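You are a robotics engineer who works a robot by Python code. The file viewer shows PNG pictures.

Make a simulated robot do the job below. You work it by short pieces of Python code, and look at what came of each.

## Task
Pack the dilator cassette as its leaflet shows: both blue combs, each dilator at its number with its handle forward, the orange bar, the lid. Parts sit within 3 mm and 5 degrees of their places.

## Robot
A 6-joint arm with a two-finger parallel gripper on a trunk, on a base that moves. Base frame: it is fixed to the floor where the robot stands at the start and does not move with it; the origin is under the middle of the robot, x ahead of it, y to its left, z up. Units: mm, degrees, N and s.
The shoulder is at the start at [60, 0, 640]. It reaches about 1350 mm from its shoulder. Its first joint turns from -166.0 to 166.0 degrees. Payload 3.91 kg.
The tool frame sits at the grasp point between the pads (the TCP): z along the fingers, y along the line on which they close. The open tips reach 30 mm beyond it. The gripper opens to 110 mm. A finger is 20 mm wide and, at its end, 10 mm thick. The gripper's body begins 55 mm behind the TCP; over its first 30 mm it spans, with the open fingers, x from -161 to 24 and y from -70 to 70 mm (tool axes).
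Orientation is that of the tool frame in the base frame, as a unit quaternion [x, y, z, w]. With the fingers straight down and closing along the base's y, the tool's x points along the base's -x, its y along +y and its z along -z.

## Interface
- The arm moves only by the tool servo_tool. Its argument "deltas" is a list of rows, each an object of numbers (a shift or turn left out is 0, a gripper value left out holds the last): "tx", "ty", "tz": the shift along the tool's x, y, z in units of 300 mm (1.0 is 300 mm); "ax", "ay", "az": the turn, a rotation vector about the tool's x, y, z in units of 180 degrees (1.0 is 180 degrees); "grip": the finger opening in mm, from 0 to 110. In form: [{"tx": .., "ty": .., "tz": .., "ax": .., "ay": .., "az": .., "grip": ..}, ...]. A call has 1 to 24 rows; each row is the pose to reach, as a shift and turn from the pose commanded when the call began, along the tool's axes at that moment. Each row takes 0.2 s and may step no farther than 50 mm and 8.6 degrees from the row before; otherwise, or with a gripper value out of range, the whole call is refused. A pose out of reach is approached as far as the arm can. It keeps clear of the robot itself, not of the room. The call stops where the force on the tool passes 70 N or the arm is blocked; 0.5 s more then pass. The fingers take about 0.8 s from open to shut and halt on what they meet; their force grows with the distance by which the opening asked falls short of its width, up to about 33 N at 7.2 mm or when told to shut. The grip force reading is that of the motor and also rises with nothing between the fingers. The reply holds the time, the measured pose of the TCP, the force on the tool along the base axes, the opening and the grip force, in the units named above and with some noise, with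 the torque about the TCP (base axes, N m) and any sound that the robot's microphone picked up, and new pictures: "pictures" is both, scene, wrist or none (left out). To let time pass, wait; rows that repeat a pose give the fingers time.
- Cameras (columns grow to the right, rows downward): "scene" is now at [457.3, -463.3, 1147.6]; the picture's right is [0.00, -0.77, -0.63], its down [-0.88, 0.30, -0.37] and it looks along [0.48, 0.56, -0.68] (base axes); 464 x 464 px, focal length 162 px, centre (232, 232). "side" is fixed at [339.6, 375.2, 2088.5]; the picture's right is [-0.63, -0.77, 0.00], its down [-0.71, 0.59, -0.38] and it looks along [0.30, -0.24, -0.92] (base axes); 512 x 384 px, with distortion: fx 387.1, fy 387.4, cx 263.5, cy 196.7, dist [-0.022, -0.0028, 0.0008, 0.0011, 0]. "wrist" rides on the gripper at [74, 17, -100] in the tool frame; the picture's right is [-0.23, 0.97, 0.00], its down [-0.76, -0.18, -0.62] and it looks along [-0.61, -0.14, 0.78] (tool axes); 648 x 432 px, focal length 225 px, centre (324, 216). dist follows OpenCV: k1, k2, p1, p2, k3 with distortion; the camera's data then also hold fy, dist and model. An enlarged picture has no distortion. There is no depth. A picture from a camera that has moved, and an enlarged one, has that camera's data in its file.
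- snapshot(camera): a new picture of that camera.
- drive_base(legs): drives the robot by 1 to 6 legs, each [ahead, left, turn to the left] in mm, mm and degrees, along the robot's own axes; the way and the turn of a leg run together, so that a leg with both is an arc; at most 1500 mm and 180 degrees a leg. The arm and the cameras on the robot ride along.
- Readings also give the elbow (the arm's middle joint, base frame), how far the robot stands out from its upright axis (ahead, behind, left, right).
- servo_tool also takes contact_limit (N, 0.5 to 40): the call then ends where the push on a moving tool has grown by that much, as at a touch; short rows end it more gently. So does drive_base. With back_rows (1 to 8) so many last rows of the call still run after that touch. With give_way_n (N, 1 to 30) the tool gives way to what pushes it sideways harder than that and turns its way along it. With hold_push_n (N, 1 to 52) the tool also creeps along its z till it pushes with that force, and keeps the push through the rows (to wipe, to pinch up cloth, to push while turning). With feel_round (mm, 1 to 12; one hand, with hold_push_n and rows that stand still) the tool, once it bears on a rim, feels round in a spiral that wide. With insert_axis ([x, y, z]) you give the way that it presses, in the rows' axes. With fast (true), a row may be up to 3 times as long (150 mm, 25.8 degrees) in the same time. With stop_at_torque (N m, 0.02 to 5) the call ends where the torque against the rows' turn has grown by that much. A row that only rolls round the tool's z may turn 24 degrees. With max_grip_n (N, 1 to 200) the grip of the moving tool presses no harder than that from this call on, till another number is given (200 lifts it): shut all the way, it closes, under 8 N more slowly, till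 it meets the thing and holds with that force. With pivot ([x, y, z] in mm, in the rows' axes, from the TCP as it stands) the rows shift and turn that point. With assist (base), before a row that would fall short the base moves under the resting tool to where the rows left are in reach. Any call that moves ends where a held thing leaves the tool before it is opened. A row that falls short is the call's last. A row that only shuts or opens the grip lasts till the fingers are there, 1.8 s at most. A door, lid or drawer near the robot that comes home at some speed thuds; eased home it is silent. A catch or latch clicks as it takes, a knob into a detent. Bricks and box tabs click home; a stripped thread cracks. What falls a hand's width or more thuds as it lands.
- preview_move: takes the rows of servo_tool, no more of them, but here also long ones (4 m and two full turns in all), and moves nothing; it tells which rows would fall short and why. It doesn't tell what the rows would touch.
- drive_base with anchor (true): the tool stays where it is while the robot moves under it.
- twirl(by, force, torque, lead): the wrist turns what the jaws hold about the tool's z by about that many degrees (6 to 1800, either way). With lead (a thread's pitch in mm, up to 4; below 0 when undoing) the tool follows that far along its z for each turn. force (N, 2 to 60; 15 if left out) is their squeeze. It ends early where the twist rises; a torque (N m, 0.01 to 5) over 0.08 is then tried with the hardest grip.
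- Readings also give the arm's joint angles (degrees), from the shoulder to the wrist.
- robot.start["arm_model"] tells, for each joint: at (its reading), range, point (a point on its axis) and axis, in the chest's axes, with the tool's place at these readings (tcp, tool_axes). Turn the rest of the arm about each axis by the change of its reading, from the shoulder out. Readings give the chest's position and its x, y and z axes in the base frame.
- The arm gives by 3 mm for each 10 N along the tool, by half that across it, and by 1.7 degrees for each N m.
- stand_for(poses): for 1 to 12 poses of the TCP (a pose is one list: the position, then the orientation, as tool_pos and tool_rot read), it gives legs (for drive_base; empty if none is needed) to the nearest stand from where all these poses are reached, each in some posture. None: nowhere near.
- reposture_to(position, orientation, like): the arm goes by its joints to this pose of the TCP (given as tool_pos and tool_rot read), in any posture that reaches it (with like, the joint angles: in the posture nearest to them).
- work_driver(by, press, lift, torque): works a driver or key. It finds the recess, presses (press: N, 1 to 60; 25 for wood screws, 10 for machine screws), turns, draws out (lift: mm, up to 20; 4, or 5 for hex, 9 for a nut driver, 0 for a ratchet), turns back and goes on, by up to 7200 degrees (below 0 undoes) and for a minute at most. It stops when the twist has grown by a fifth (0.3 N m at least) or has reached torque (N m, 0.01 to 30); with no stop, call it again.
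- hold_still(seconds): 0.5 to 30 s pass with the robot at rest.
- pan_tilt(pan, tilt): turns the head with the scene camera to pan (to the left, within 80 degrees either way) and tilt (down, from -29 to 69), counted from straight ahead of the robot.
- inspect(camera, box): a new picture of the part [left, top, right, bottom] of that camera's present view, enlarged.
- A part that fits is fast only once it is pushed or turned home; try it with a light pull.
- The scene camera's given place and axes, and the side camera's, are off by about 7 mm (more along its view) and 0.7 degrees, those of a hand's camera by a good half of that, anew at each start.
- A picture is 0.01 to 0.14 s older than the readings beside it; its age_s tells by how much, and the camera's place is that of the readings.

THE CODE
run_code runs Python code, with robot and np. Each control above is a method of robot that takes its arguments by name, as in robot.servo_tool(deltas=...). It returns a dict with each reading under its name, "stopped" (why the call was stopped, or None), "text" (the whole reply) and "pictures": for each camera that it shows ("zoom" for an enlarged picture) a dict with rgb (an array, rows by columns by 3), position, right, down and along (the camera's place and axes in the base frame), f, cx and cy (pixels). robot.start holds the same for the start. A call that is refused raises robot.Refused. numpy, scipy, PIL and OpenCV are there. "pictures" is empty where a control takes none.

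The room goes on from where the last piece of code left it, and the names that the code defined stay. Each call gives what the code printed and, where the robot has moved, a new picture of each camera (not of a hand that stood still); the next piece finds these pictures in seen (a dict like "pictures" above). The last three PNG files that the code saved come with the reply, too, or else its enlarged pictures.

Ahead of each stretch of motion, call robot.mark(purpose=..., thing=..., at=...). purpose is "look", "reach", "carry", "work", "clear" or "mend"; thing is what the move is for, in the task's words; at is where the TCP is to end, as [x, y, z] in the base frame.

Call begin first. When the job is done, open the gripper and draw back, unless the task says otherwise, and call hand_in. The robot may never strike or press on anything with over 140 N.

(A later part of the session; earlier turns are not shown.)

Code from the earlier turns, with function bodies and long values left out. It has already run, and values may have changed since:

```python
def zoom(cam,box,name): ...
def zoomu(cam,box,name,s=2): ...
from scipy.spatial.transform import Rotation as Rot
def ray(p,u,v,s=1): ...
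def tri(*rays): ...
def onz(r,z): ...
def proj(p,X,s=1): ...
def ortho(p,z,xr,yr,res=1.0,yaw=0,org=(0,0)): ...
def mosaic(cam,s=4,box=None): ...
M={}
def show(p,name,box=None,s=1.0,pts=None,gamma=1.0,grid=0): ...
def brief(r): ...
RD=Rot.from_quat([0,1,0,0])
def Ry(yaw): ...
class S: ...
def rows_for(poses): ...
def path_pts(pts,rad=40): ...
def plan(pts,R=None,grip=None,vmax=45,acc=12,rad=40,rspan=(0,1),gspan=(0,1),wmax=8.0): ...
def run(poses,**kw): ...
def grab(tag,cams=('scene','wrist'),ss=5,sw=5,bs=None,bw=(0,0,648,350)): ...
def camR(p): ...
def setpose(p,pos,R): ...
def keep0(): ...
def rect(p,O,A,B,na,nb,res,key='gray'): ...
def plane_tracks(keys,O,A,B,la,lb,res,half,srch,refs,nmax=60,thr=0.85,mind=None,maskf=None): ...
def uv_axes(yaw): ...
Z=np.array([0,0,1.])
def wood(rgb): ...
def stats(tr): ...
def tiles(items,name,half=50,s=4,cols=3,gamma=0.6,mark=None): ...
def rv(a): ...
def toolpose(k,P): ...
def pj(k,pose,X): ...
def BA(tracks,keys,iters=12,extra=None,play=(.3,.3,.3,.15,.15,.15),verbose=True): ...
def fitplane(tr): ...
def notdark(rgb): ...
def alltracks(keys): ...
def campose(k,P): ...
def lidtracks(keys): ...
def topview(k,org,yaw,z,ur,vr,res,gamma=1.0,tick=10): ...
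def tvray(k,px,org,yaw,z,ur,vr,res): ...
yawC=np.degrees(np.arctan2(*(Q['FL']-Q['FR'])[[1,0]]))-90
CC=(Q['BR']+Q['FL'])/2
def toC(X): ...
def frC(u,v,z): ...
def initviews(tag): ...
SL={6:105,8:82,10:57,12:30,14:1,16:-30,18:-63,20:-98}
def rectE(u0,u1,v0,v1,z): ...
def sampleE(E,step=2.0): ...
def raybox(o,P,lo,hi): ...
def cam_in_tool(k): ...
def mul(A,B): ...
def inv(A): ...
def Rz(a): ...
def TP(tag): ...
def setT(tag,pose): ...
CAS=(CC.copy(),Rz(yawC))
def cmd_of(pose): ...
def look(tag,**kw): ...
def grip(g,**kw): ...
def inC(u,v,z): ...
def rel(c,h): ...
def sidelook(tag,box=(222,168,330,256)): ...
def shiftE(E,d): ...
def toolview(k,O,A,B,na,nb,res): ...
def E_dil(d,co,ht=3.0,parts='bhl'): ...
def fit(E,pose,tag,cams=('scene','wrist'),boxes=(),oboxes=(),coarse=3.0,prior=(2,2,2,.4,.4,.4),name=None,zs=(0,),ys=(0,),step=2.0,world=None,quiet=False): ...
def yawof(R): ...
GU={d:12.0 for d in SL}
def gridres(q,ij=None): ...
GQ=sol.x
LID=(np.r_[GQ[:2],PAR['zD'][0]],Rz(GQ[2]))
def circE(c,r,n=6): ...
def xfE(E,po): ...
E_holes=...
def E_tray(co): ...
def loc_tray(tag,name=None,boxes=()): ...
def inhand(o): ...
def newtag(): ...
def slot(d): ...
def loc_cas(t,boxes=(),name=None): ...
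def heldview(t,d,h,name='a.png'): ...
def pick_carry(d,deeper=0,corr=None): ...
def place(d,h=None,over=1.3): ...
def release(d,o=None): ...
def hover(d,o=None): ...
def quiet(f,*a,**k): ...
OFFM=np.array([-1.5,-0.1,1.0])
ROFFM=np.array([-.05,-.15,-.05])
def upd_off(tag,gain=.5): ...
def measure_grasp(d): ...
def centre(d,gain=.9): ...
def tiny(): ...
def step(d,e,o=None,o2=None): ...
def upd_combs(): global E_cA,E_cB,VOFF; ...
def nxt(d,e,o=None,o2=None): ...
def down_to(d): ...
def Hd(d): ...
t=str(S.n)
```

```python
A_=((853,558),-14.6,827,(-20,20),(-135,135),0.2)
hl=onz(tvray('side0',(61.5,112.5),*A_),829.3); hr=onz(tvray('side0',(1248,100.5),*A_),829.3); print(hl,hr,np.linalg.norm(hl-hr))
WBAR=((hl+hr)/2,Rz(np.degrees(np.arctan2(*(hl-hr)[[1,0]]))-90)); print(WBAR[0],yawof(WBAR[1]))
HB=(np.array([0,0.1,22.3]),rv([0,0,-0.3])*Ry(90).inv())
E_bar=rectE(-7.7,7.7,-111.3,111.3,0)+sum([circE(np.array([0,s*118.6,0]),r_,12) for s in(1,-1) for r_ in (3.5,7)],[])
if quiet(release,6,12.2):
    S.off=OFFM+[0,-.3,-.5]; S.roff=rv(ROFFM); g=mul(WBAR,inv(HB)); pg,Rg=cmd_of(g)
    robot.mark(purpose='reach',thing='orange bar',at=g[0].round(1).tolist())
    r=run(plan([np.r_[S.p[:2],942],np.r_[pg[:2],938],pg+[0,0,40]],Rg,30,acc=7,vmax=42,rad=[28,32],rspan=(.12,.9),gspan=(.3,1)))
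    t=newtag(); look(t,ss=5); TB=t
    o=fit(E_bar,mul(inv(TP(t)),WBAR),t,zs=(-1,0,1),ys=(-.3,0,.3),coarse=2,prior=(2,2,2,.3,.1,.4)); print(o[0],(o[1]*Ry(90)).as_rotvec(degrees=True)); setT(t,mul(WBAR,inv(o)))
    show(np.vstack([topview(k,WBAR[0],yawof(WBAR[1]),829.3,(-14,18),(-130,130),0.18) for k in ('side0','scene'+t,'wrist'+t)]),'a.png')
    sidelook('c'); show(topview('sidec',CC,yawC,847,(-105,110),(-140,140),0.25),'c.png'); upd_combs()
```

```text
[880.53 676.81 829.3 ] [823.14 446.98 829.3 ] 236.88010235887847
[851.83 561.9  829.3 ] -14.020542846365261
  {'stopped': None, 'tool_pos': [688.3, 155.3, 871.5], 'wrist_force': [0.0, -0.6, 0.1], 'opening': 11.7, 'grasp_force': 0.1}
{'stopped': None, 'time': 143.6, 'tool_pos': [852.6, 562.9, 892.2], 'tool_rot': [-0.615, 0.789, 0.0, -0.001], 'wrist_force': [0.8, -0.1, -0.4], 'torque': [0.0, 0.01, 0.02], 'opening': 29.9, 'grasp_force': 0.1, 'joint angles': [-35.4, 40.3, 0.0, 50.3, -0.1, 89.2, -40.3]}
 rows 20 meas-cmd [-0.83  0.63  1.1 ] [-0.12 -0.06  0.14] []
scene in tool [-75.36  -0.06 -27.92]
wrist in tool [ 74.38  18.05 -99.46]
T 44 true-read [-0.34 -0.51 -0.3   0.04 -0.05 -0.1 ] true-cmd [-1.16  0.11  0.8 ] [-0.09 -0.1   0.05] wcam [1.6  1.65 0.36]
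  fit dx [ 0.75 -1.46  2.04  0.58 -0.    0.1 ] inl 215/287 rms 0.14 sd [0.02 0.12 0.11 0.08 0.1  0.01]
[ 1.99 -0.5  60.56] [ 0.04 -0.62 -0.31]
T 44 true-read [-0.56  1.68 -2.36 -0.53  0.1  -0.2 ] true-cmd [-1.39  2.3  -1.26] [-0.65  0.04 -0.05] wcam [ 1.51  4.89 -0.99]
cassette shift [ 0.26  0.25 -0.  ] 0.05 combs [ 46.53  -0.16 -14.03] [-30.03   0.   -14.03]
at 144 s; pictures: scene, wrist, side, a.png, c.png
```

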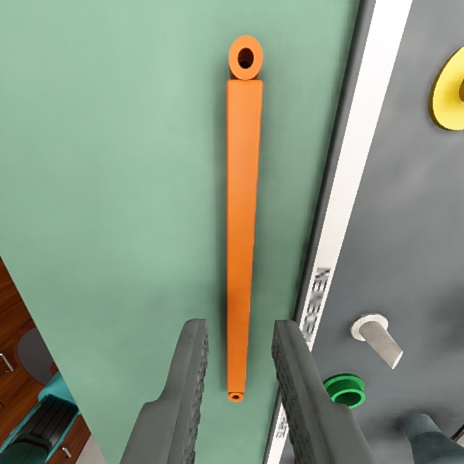

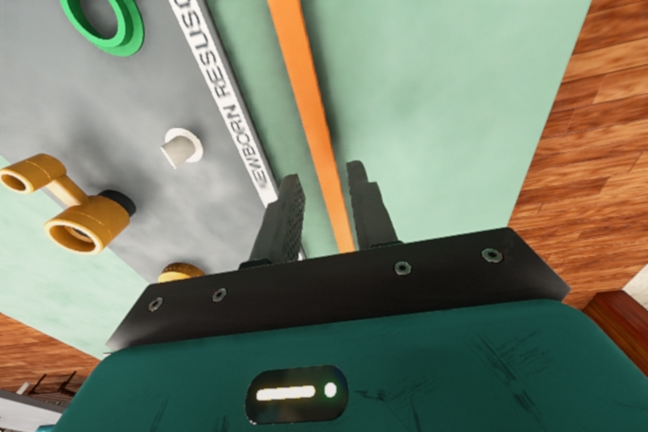

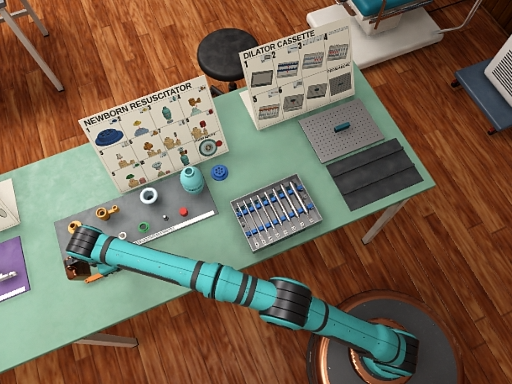

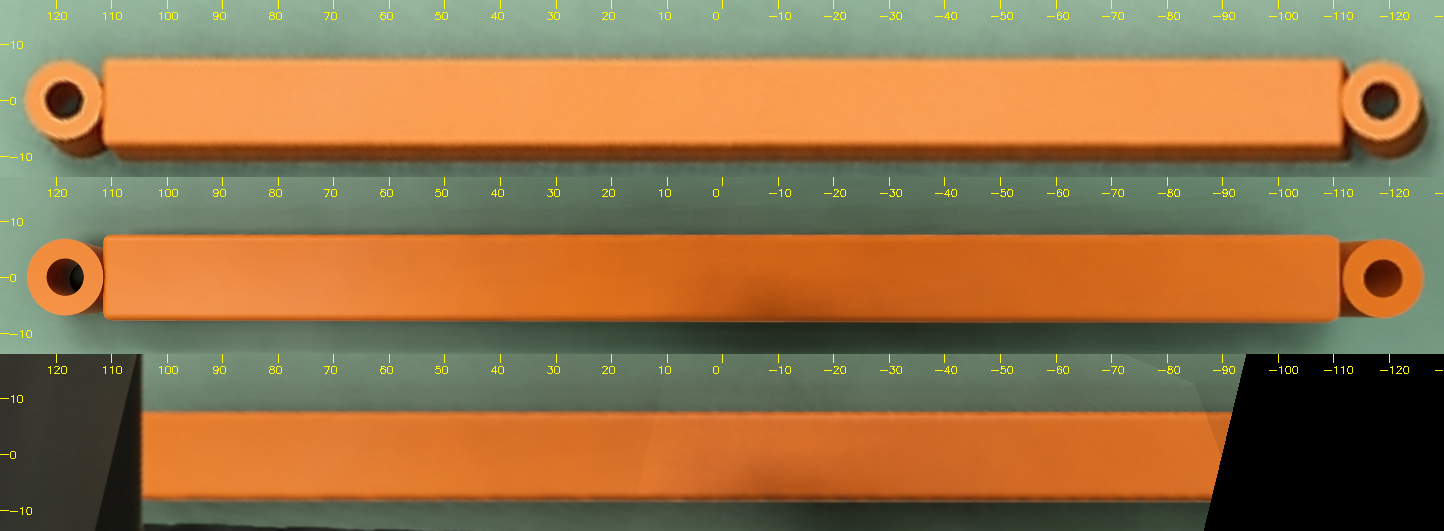

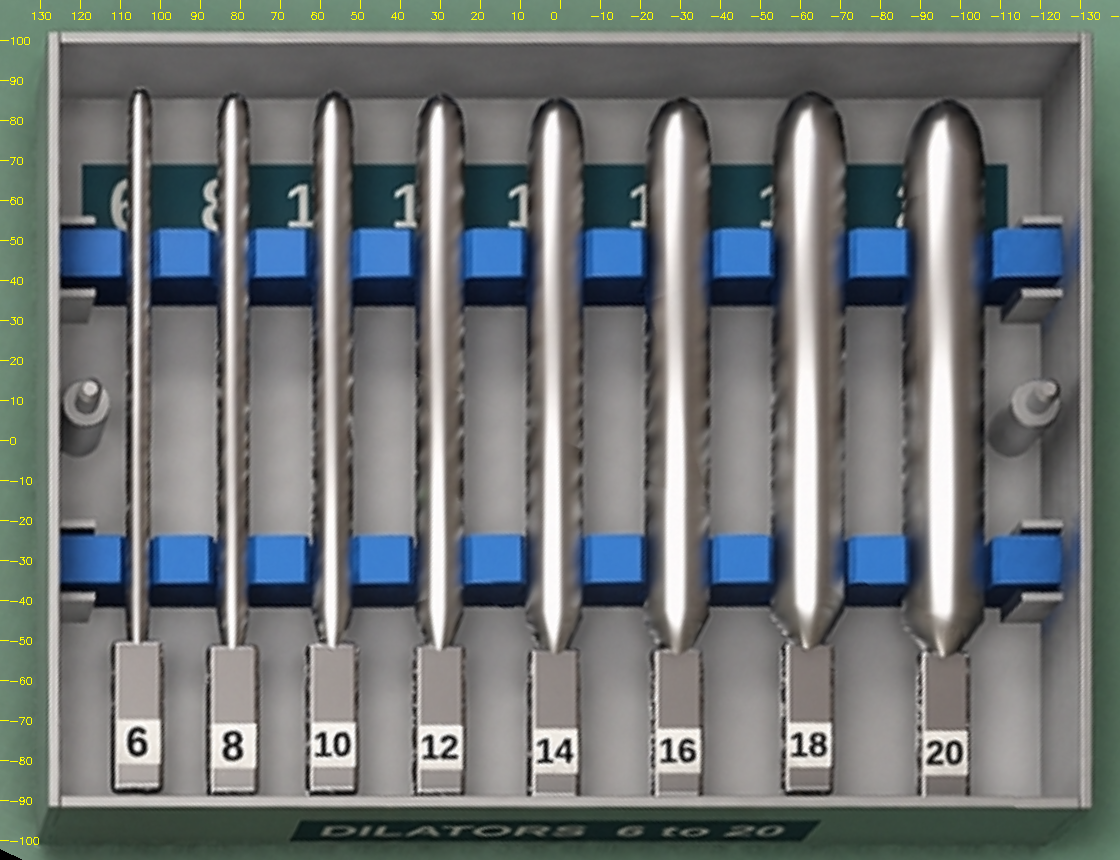

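```python
t=TB; m=M['wrist'+t]; setT(t,(.5*(m['cp']+S.off)+.5*m['tp'],m['tR']))
E_bar=rectE(-7.6,7.6,-111.3,111.3,0)[:2]+sum([circE(np.array([0,s*118.55,0]),r_,16) for s in(1,-1) for r_ in (3.4,7)],[])
o=fit(E_bar,mul(inv(TP(t)),WBAR),t,zs=(-1,-.5,0,.5,1,1.5),ys=(-.3,0,.3),coarse=2,prior=(2,2,2,.01,.05,.4)); print(o[0],(o[1]*Ry(90)).as_rotvec(degrees=True)); setT(t,mul(WBAR,inv(o)))
HB=(np.array([16.5,0.1,22.7]),rv([0,0,-0.3])*Ry(90).inv())
upd_off(t,.7); g=mul(WBAR,inv(HB)); pg,Rg=cmd_of(g); print(g[0],pg)
robot.mark(purpose='reach',thing='orange bar',at=g[0].round(1).tolist())
r=run(plan([pg],Rg,acc=4,vmax=12,rspan=(0,.6)))
t=newtag(); look(t,ss=5)
o=fit(E_bar,mul(inv(TP(t)),WBAR),t,zs=(-1,-.5,0,.5,1,1.5),ys=(-.3,0,.3),coarse=2,prior=(2,2,2,.02,.05,.4)); print(o[0],(o[1]*Ry(90)).as_rotvec(degrees=True)); setT(t,mul(WBAR,inv(o)))
show(np.vstack([topview(k,WBAR[0],yawof(WBAR[1]),829.3,(-14,18),(-130,130),0.18) for k in ('scene'+TB,'scene'+t,'wrist'+t)]),'a.png');
```

```text
T 44 true-read [-0.34 -0.51 -0.3   0.    0.    0.  ] true-cmd [-1.16  0.11  0.8 ] [-0.12 -0.06  0.14] wcam [1.79 1.66 0.42]
  fit dx [ 0.36 -0.87  1.51  0.   -0.   -0.02] inl 221/289 rms 0.17 sd [0.01 0.03 0.03 0.01 0.05 0.01]
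[ 1.35 -0.13 61.09] [ 0.07 -0.09 -0.09]
T 44 true-read [-0.47  0.41 -1.81 -0.    0.    0.02] true-cmd [-1.3   1.04 -0.71] [-0.12 -0.06  0.16] wcam [ 1.68  2.58 -1.08]
[856.01 577.86 852.  ] [857.37 577.16 852.2 ]
{'stopped': None, 'time': 145.1, 'tool_pos': [857.0, 577.4, 853.5], 'tool_rot': [-0.614, 0.789, -0.001, -0.002], 'wrist_force': [-1.1, 0.2, -1.1], 'torque': [0.04, -0.02, -0.01], 'opening': 29.9, 'grasp_force': 0.0, 'joint angles': [-35.9, 41.7, 0.0, 51.8, -0.1, 86.3, -39.8]}
 rows 6 meas-cmd [-0.37  0.24  1.3 ] [-0.33  0.03  0.2 ] []
scene in tool [-74.38  -0.08 -28.93]
wrist in tool [ 74.34  17.36 -99.46]
T 45 true-read [-0.5   0.23 -0.75  0.12 -0.06 -0.05] true-cmd [-0.86  0.47  0.55] [-0.21 -0.03  0.14] wcam [ 0.81  2.36 -0.19]
  fit dx [ 0.06 -0.06  1.67 -0.01 -0.    0.  ] inl 199/224 rms 0.13 sd [0.01 0.06 0.08 0.02 0.05 0.01]
[16.41  0.58 21.81] [ 0.03 -0.12 -0.25]
T 45 true-read [-0.54  0.3  -2.42  0.12 -0.06 -0.05] true-cmd [-0.91  0.54 -1.12] [-0.21 -0.03  0.14] wcam [ 0.76  2.43 -1.87]
at 145 s; pictures: scene, wrist, side, a.png
```

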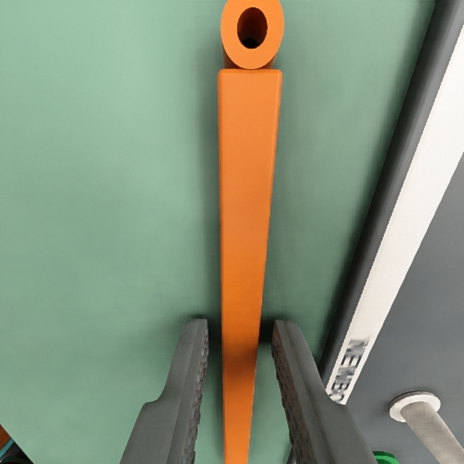

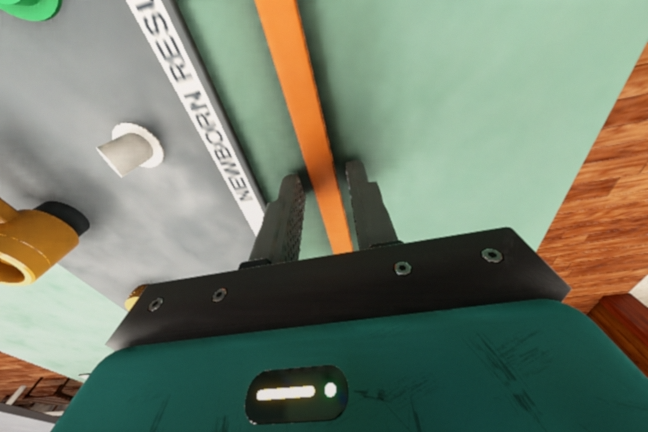

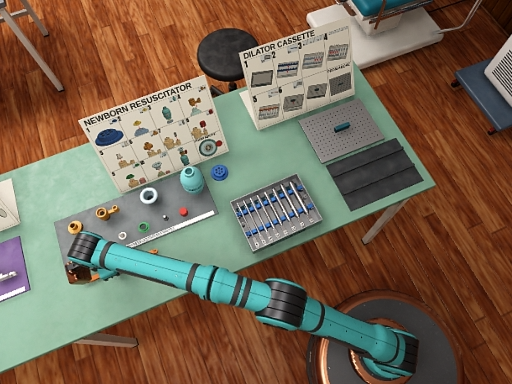

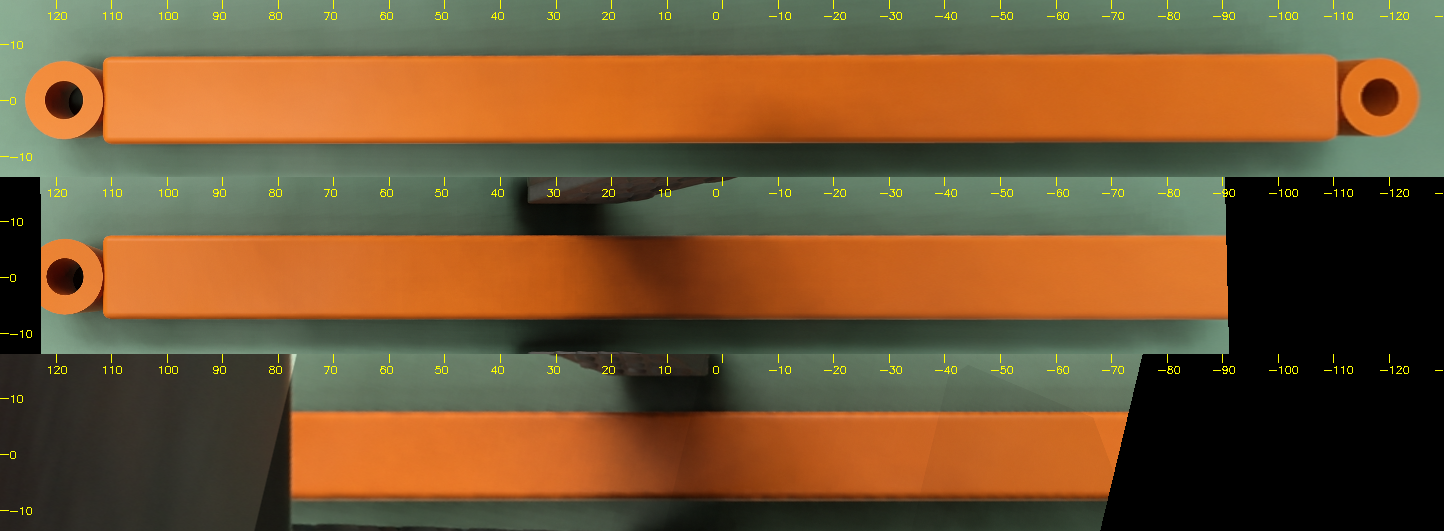

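```python
r=grip(0)
H=(np.array([16.3,0.1,22.2]),rv([0,-0.1,-0.3])*Ry(90).inv())
def barpose(v,zb,tilt): return mul(inC(8.2,v,zb),mul((np.zeros(3),rv([-tilt,0,0])),(np.array([0,0,10.3]),Rot.identity())))
S.off=OFFM+[0,-.3,0]; S.roff=rv([-.15,-.1,-.12])
goal=mul(barpose(0,850.2,0),inv(H)); ph,Rh=cmd_of(mul(barpose(-.5,868.5,1.0),inv(H)))
robot.mark(purpose='carry',thing='orange bar',at=goal[0].round(1).tolist())
if 12<r['opening']<17:
    r=run(plan([np.r_[S.p[:2],940],np.r_[ph[:2],940],ph],Rh,acc=7,vmax=44,rad=[35,30],rspan=(.2,.8)))
    t=newtag(); look(t,ss=5)
    h=fit(E_bar,H,t,zs=(-.5,0,.5),ys=(-.3,0,.3),coarse=.8,prior=(1,1,.2,.1,.05,.4)); print(h[0],(h[1]*Ry(90)).as_rotvec(degrees=True))
    BB=[((-110,-9,21),(143,9,34))]
    loc_cas(t,boxes=BB); rel(mul(inv(TP(t)),CAS),h); W=mul(TP(t),h)
    sidelook('b',[222,180,305,243]); zl=(W[0]+W[1].apply([0,118.55,0]))[2]; print('left eye',toC(W[0]+W[1].apply([0,118.55,0])))
    show(np.hstack([topview(k,CC,yawC,zl,(-8,24),(95,135),0.08,tick=5) for k in ('sideb','scene'+t)]+[topview('sidec',CC,yawC,861.3,(-8,24),(95,135),0.08,tick=5)]),'a.png')
```

```text
{'stopped': None, 'time': 145.6, 'tool_pos': [857.5, 577.1, 853.1], 'tool_rot': [-0.615, 0.789, -0.001, -0.002], 'wrist_force': [0.0, 0.5, -0.1], 'torque': [-0.1, 0.04, -0.02], 'opening': 14.9, 'grasp_force': 33.0, 'joint angles': [-35.9, 41.8, 0.0, 51.6, -0.1, 86.5, -39.8]}
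 rows 1 meas-cmd [ 0.13 -0.06  0.9 ] [-0.33  0.03  0.29] ['mean force: [-0.21, 0.05, 0.34]']
{'stopped': None, 'time': 150.1, 'tool_pos': [685.1, 63.7, 899.8], 'tool_rot': [-0.614, 0.789, -0.004, -0.008], 'wrist_force': [0.8, -0.3, 0.4], 'torque': [-0.01, 0.02, -0.02], 'opening': 14.9, 'grasp_force': 32.9, 'joint angles': [-6.2, 4.3, 0.0, 103.1, -1.0, 73.0, -69.3]}
 rows 20 meas-cmd [ 0.12 -1.29  0.12] [-0.01  0.08 -0.24] []
scene in tool [-75.86   0.37 -29.83]
wrist in tool [  73.04   19.02 -100.37]
T 46 true-read [-0.81  0.44  0.44 -0.07 -0.09  0.06] true-cmd [-0.69 -0.84  0.56] [-0.08 -0.01 -0.18] wcam [1.84 1.17 0.26]
  fit dx [-0.15  0.17 -0.02 -0.17 -0.   -0.23] inl 178/178 rms 0.14 sd [0.01 0.08 0.08 0.05 0.05 0.01]
[16.13  0.25 22.22] [ 0.    0.07 -0.07]
  fit dx [ 0.28 -0.43  0.3  -0.13 -0.22  0.08] inl 834/988 rms 0.15 sd [0.01 0.01 0.01 0.01 0.01 0.01]
T 46 true-read [-0.82  0.77  0.15  0.11  0.1  -0.02] true-cmd [-0.7  -0.52  0.26] [ 0.1   0.18 -0.26] wcam [ 2.07  1.22 -0.13]
in cassette [  8.69  -0.   878.  ] [-0.99  0.33 -0.36]
left eye [  9.44 118.53 875.94]
at 150 s; pictures: scene, wrist, side, a.png
```

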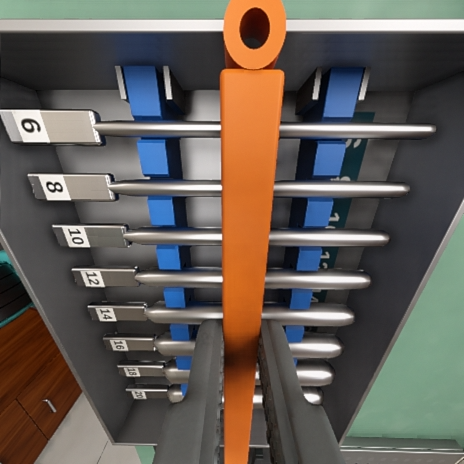

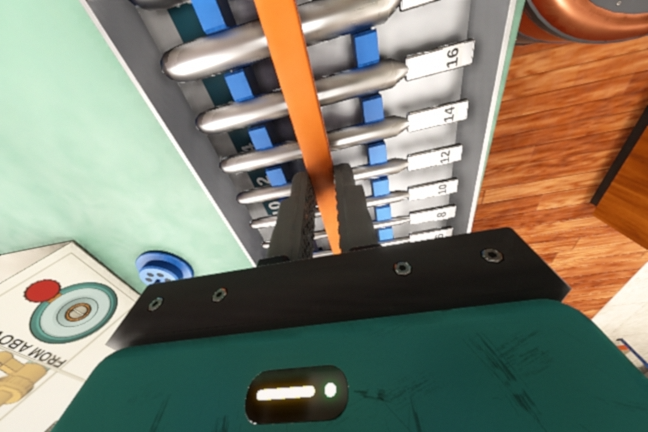

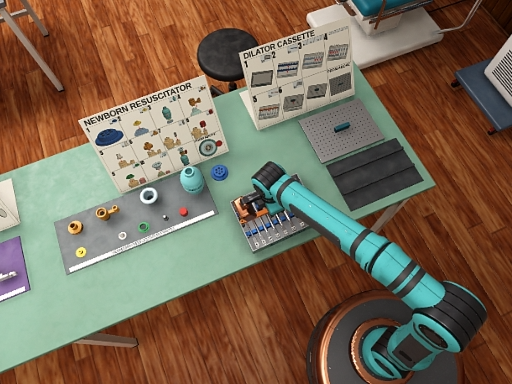

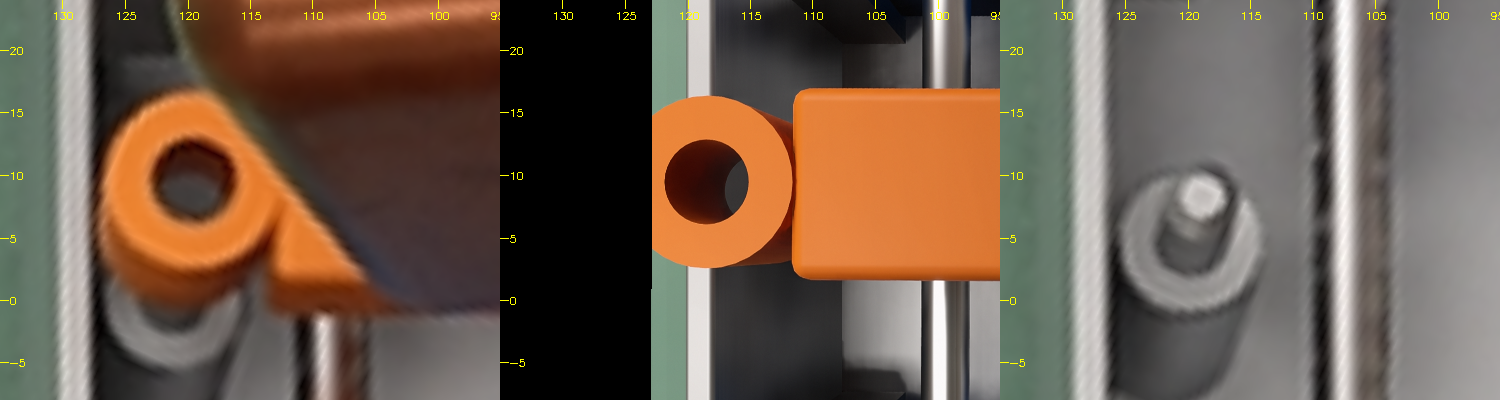

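```python
h=(np.array([15.5,0.15,23.3]),rv([0,0.05,-0.05])*Ry(90).inv())
def barpose(v,zb,tilt): return mul(inC(8.2,v,zb),mul((np.zeros(3),rv([-tilt,0,0])),(np.array([0,0,10.0]),Rot.identity())))
upd_off(t,.8); print(S.off)
p1,R1=cmd_of(mul(barpose(-.55,865.4,1.0),inv(h))); print(p1-S.p)
r=run([(p1+[0,0,.8],R1,None),(p1,R1,None),(p1,R1,None),(p1,R1,None)])
def barlook():
    t=newtag(); look(t,ss=4); quiet(loc_cas,t,boxes=BB); rel(mul(inv(TP(t)),CAS),h); W=mul(TP(t),h)
    print('true-cmd',TP(t)[0]-S.p)
    h2=fit(E_bar,H,t,zs=(-.5,0,.5),ys=(-.3,0,.3),coarse=.8,prior=(1,1,.2,.1,.05,.4),quiet=True); print('raw in hand',h2[0],(h2[1]*Ry(90)).as_rotvec(degrees=True))
    sidelook('b',[222,180,305,243]); zl=(W[0]+W[1].apply([0,118.55,0]))[2]; print('eyes',toC(W[0]+W[1].apply([0,118.55,0])),toC(W[0]+W[1].apply([0,-118.55,0])))
    show(np.hstack([topview(k,CC,yawC,zl,(-8,24),(95,135),0.08,tick=5) for k in ('sideb','scene'+t)]),'a.png')
barlook()
```

```text
[-0.86 -0.43  0.41]
[-0.88 -0.83 -1.65]
{'stopped': None, 'time': 150.9, 'tool_pos': [684.1, 63.6, 900.4], 'tool_rot': [-0.618, 0.786, -0.008, -0.006], 'wrist_force': [0.3, 1.1, -0.4], 'torque': [0.01, -0.01, -0.04], 'opening': 14.9, 'grasp_force': 33.1, 'joint angles': [-6.2, 4.1, 0.0, 103.4, -1.1, 72.4, -69.8]}
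 rows 4 meas-cmd [-0.   -0.56  2.37] [-0.15 -0.14 -0.01] ['mean force: [-0.05, -0.14, -0.61]']
scene in tool [-75.16   0.02 -28.36]
wrist in tool [ 72.57  17.42 -99.71]
T 47 true-read [-0.43  0.06 -0.98  0.11  0.12 -0.1 ] true-cmd [-0.43 -0.5   1.39] [-0.04 -0.01 -0.11] wcam [ 0.75  0.51 -0.56]
  fit dx [ 0.31  0.11  0.55 -0.09 -0.   -0.  ] inl 842/980 rms 0.16
in cassette [  8.41  -0.52 875.82] [-0.99 -0.14  0.11]
true-cmd [-0.77 -0.61  0.84]
raw in hand [16.13  0.24 22.2 ] [ 0.    0.07 -0.07]
eyes [  8.2  118.01 873.79] [   8.63 -119.05  877.86]
at 151 s; pictures: scene, wrist, side, a.png
```

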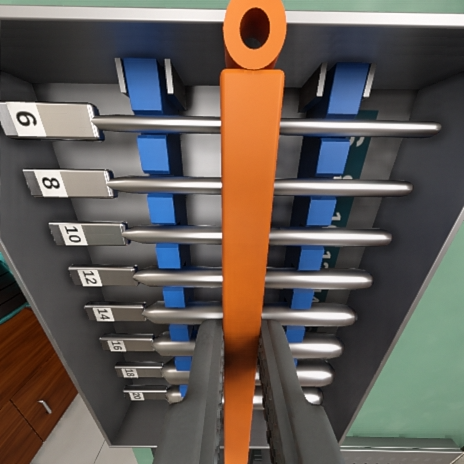

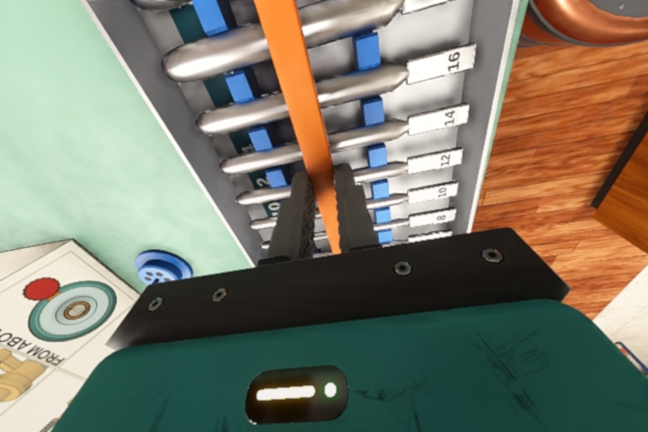

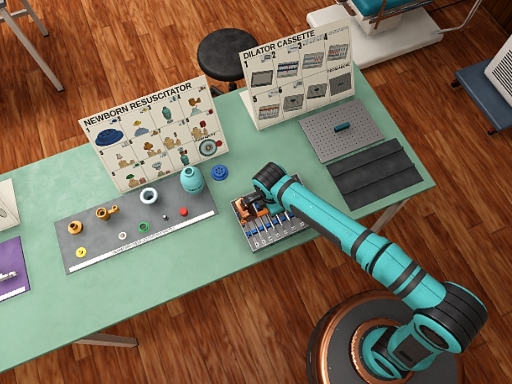

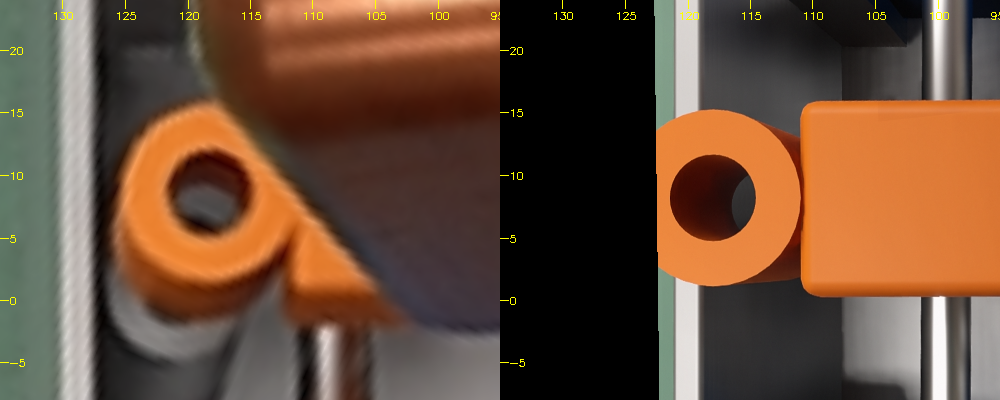

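```python
upd_off(str(S.n),.9)
seq=[(-.55,864.2,1),(-.55,863,1),(-.4,861.8,1),(-.15,860.6,1),(-.05,859.5,1),(-.05,858.3,.9),(-.05,857,.7),(-.05,855.5,.5),(-.05,854,.3),(-.05,852.3,.1),(-.05,850.8,0),(-.05,849.6,0),(-.05,849.6,0),(-.05,849.6,0)]
r=run([(*cmd_of(mul(barpose(*q),inv(h))),None) for q in seq],contact_limit=8)
print(r['text'][:400])
barlook()
```

```text
{'stopped': None, 'time': 153.9, 'tool_pos': [684.1, 64.0, 884.9], 'tool_rot': [-0.617, 0.787, -0.001, -0.001], 'wrist_force': [-0.4, 0.7, 1.6], 'torque': [0.2, -0.01, 0.1], 'opening': 14.9, 'grasp_force': 33.1, 'joint angles': [-5.9, 4.3, 0.0, 104.8, -0.2, 70.6, -70.2]}
 rows 14 meas-cmd [ 0.03 -0.21  2.84] [-0.17 -0.01 -0.06] ['mean force: [-0.38, 0.09, 1.21]']
time: 153.9
tool_pos: [684.1, 64.0, 884.9]
tool_rot: [-0.617, 0.787, -0.001, -0.001]
wrist_force: [-0.4, 0.7, 1.6]
mean force: [-0.38, 0.09, 1.21]
torque: [0.2, -0.01, 0.1]
opening: 14.9
grasp_force: 33.1
joint angles: [-5.9, 4.3, 0.0, 104.8, -0.2, 70.6, -70.2]
elbow: [150.3, 8.3, 1228.3]
joints allow a turn about the tool's z of: [240.0, -100.0]
robot x, y, heading: [-0.7, -2.0, 0.2]
stands out: 
scene in tool [-75.06   0.54 -28.51]
wrist in tool [ 73.74  18.16 -99.3 ]
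T 48 true-read [-0.44 -0.17 -0.99  0.1  -0.02 -0.02] true-cmd [-0.41 -0.39  1.85] [-0.06 -0.03 -0.08] wcam [ 1.58  1.2  -0.23]
  fit dx [ 0.75 -0.    0.2   0.01 -0.08  0.05] inl 687/766 rms 0.16
in cassette [  7.84   0.19 860.43] [-0.12  0.07 -0.03]
true-cmd [-1.09 -0.21  1.65]
raw in hand [16.07  0.21 22.37] [-0.    0.09 -0.04]
eyes [  7.9  118.74 860.19] [   7.78 -118.36  860.67]
at 154 s; pictures: scene, wrist, side, a.png
```

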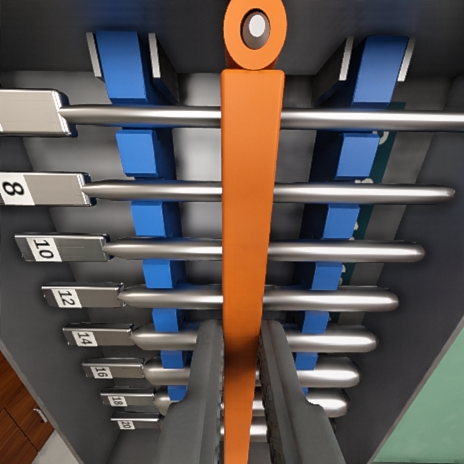

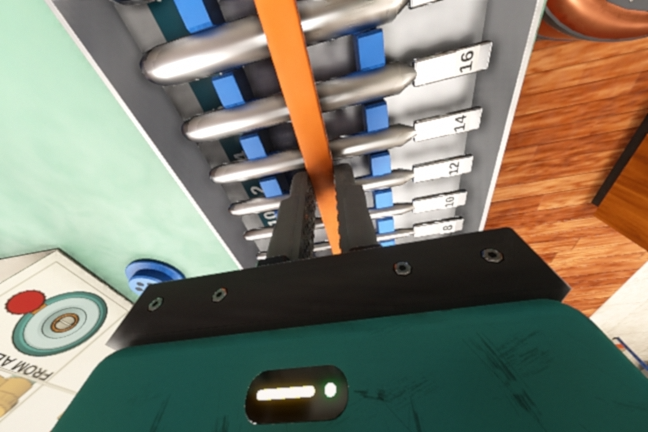

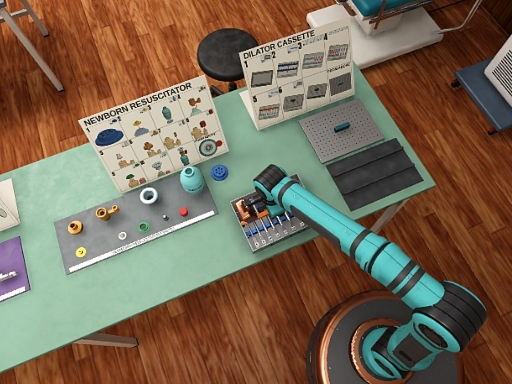

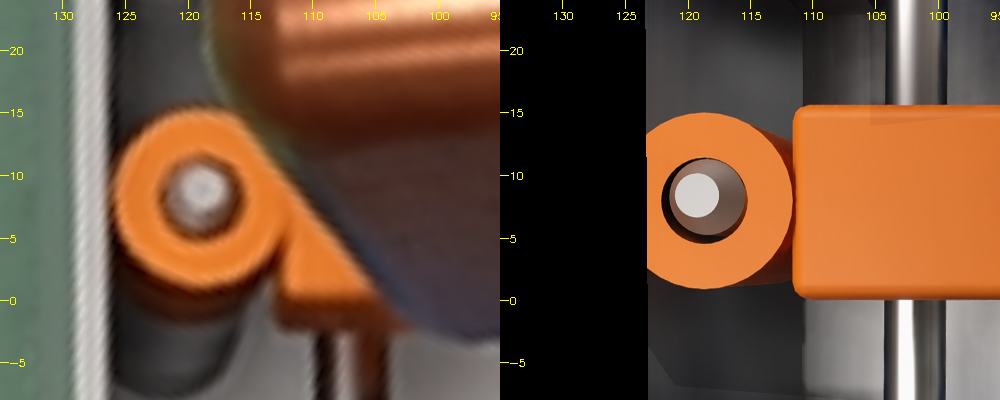

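```python
robot.mark(purpose='work',thing='orange bar',at=(TP(str(S.n))[0]-[0,0,.5]).round(1).tolist())
p0=S.p.copy()
r=run([(p0-[0,0,z],S.R,None) for z in (1.3,2.6,2.6,2.6)],contact_limit=16)
quiet(barlook)
ims=[topview(k,LID[0],GQ[2],831.4,(-108,108),(-142,142),0.36,gamma=.8) for k in ('side0','scene0','scene2','wrist2')]
show(np.vstack([np.hstack(ims[:2]),np.hstack(ims[2:])]),'b.png')
u,v=uv_axes(GQ[2])
show(np.vstack([rect(M[k],LID[0]-100*u+140*v+4*Z,-v,-Z,1400,110,0.2,'rgb')[0] for k in ('scene0','wrist2')]+[rect(M[k],LID[0]+140*u+133*v+4*Z,-u,-Z,1400,110,0.2,'rgb')[0] for k in ('scene2','scene3')]),'a.png',gamma=.7);
```

```text
{'stopped': None, 'time': 154.9, 'tool_pos': [684.0, 64.0, 884.9], 'tool_rot': [-0.617, 0.787, -0.001, 0.0], 'wrist_force': [0.9, 1.9, 7.5], 'torque': [-0.01, 0.05, -0.06], 'opening': 14.9, 'grasp_force': 32.8, 'joint angles': [-5.9, 4.3, 0.0, 104.8, -0.1, 70.5, -70.3]}
 rows 4 meas-cmd [-0.07 -0.21  5.44] [-0.1  -0.1  -0.06] ['mean force: [1.2, 1.63, 7.99]']
  fit dx [ 0.8   0.08 -0.98 -0.1   0.06  0.01] inl 650/754 rms 0.14
in cassette [  7.75   0.09 860.26] [ 0.04 -0.1   0.01]
true-cmd [-1.3  -0.32  4.13]
raw in hand [16.1   0.21 22.37] [-0.    0.12 -0.02]
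eyes [  7.73 118.64 860.35] [   7.76 -118.46  860.18]
at 155 s; pictures: scene, wrist, side, b.png, a.png
```

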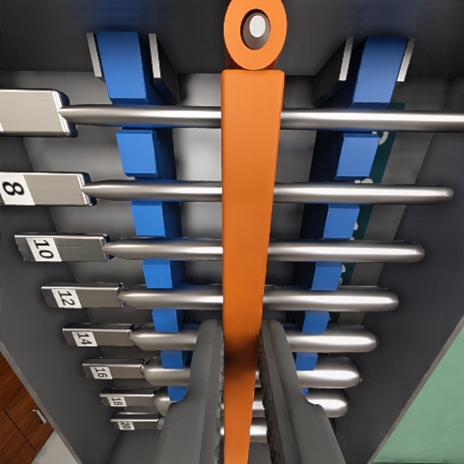

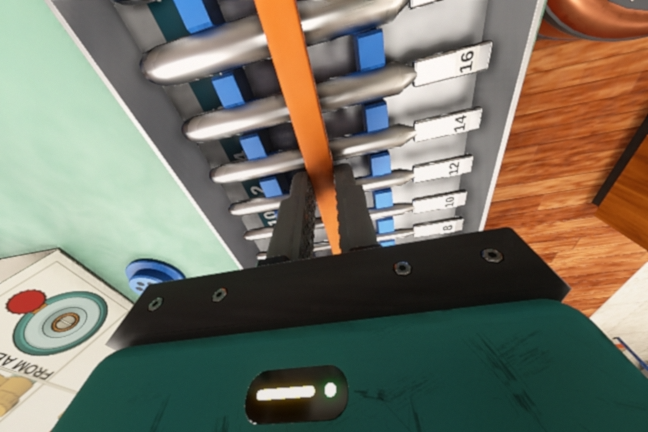

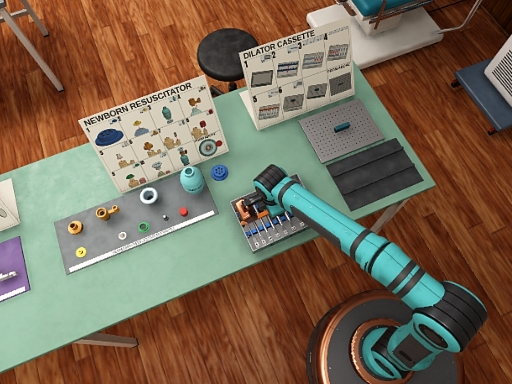

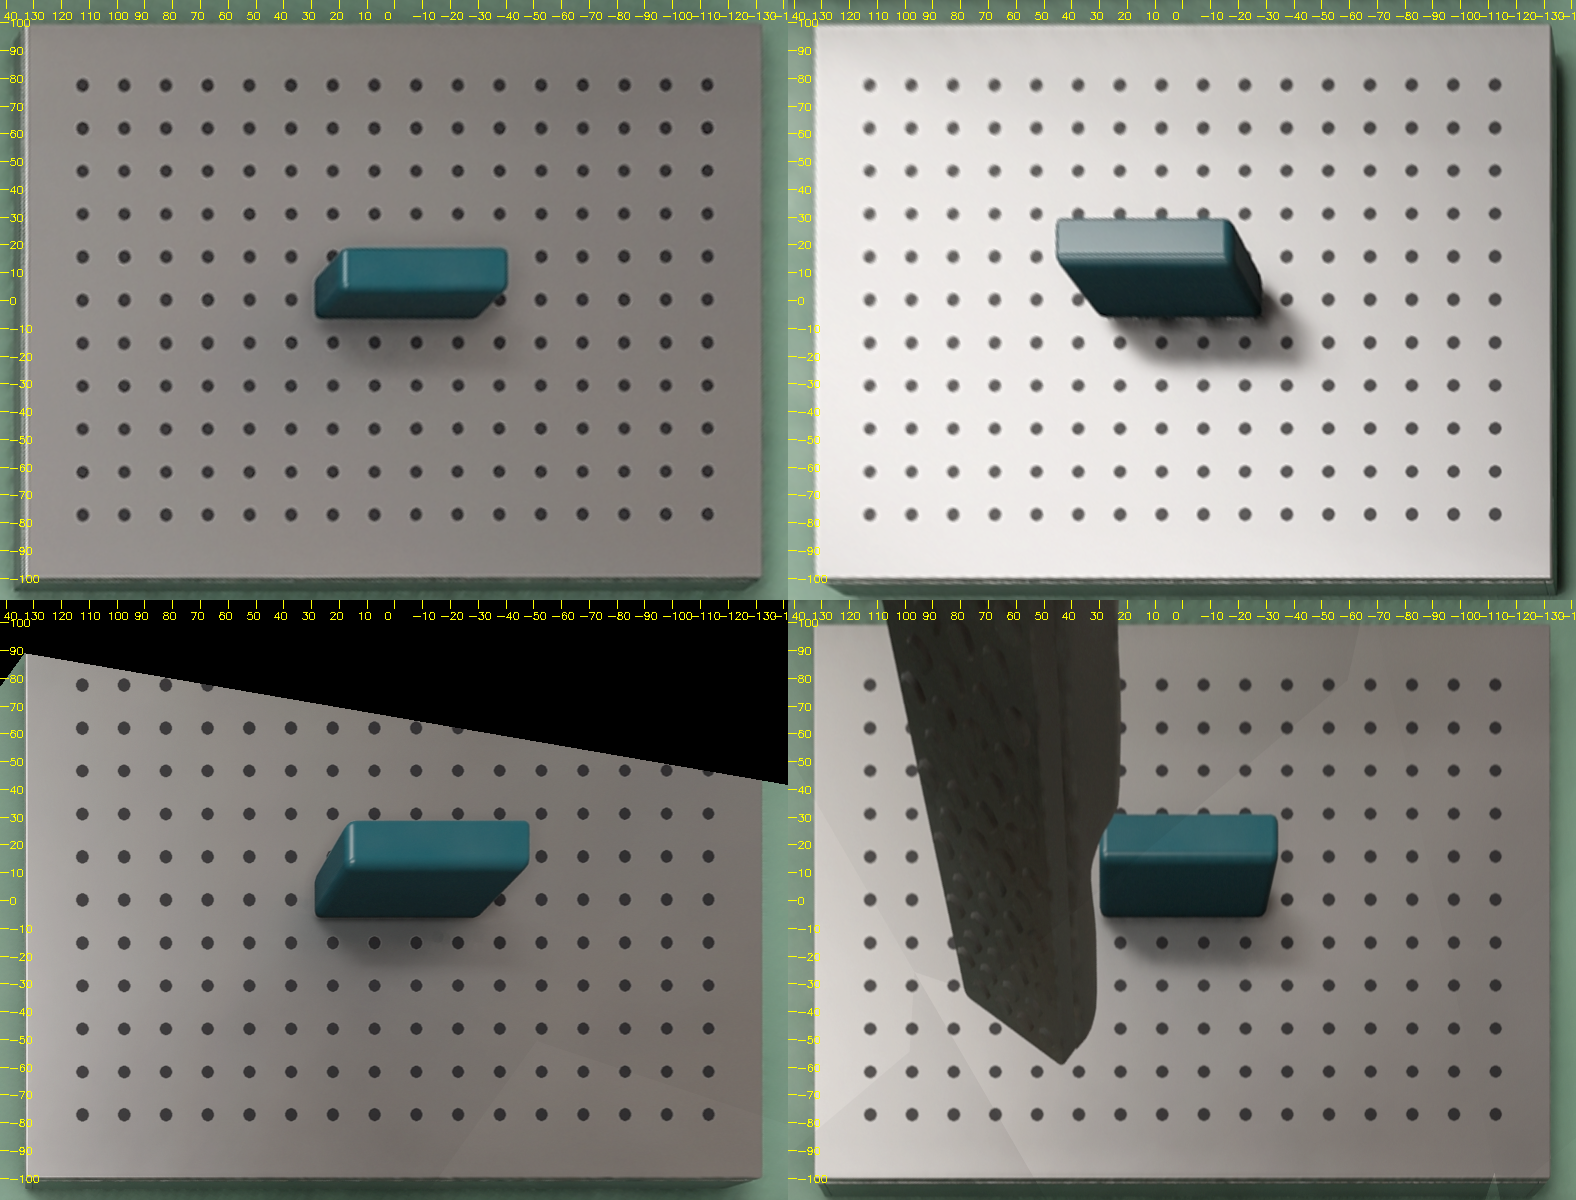

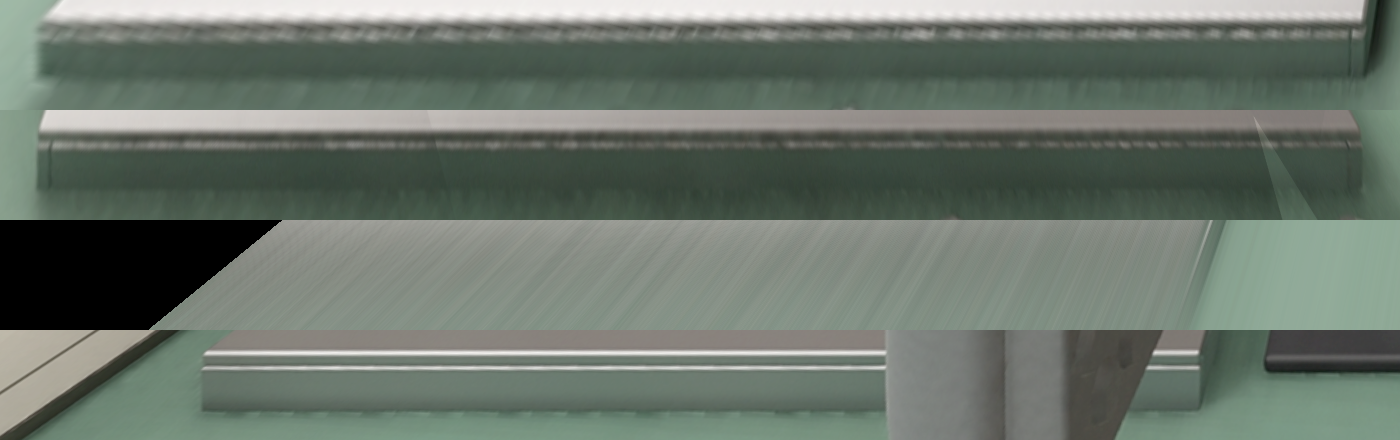

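```python
robot.mark(purpose='clear',thing='orange bar',at=(p0+[0,0,40]).round(1).tolist())
r=run([(p0,S.R,28),(p0,S.R,28)])
HL=(np.array([0,0.15,35.0]),rv([0,0,-0.15])*Ry(90).inv())
S.off=OFFM.copy(); S.roff=rv([-.1,-.1,-.1]); g=mul(LID,inv(HL)); pg,Rg=cmd_of(g)
robot.mark(purpose='reach',thing='lid',at=g[0].round(1).tolist())
if r['opening']>22:
    r=run(plan([np.r_[S.p[:2],938],np.r_[pg[:2],938],pg],Rg,acc=7,vmax=42,rad=[32,32],rspan=(.2,.8)))
    t=newtag(); quiet(look,t)
    KB=[((-8,-30,0),(8,30,29))]
    o=fit(E_holes,mul(inv(TP(t)),LID),t,oboxes=KB,zs=(-1.5,-.75,0,.75,1.5),ys=(-.3,0,.3),coarse=2); print(o[0],(o[1]*Ry(90)).as_rotvec(degrees=True)); setT(t,mul(LID,inv(o)))
    sidelook('c'); show(topview('sidec',CC,yawC,848,(-105,110),(-140,140),0.25),'c.png'); upd_combs()
    for d in SL:
        W=fit(lambda co:E_dil(d,co,3.0,'bl'),inC(0,SL[d],850.1-d/2),None,world=['sidec'],coarse=2,prior=(2,1,.01,.01,.01,.4),quiet=True)
        print(d,toC(W[0])[:2]-[0.2,SL[d]+.25],round(yawof(W[1])-yawC,2))
```

```text
{'stopped': None, 'time': 156.0, 'tool_pos': [683.8, 64.6, 883.1], 'tool_rot': [-0.617, 0.787, -0.001, 0.0], 'wrist_force': [-0.3, 0.6, 0.3], 'torque': [0.04, -0.01, 0.0], 'opening': 27.8, 'grasp_force': 0.0, 'joint angles': [-5.9, 4.4, 0.0, 104.9, -0.1, 70.4, -70.3]}
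 rows 2 meas-cmd [-0.27  0.39  1.04] [-0.1  -0.1  -0.06] []
{'stopped': None, 'time': 160.8, 'tool_pos': [777.6, -361.8, 866.4], 'tool_rot': [-0.603, 0.798, 0.001, 0.001], 'wrist_force': [-0.4, 0.5, 0.9], 'torque': [0.02, 0.01, -0.02], 'opening': 27.8, 'grasp_force': 0.0, 'joint angles': [26.8, 21.4, 0.0, 83.8, 0.1, 74.6, -101.1]}
 rows 18 meas-cmd [-0.93 -0.5   0.73] [ 0.06 -0.12 -0.32] []
  fit dx [-0.37  0.02  0.04 -0.06 -0.07  0.12] inl 565/614 rms 0.13 sd [0.01 0.01 0.01 0.01 0.01 0.01]
[-0.09  0.84 34.83] [ 0.08  0.14 -0.38]
T 50 true-read [ 0.09  0.03  0.1  -0.01  0.06 -0.02] true-cmd [-0.84 -0.46  0.83] [ 0.05 -0.06 -0.33] wcam [ 1.06  1.76 -1.66]
cassette shift [ 0.26  0.25 -0.  ] 0.05 combs [ 46.53  -0.15 -14.03] [-30.     0.01 -14.03]
6 [0.66 0.35] 0.14
8 [-0.09 -0.57] 0.24
10 [ 0.46 -0.55] 0.46
12 [ 0.07 -0.57] 0.37
14 [-0.63 -0.49] 0.08
16 [-0.29 -0.58] -0.07
18 [ 1.43 -0.65] 0.07
20 [-0.36  0.15] -0.11
at 161 s; pictures: scene, wrist, side, c.png
```

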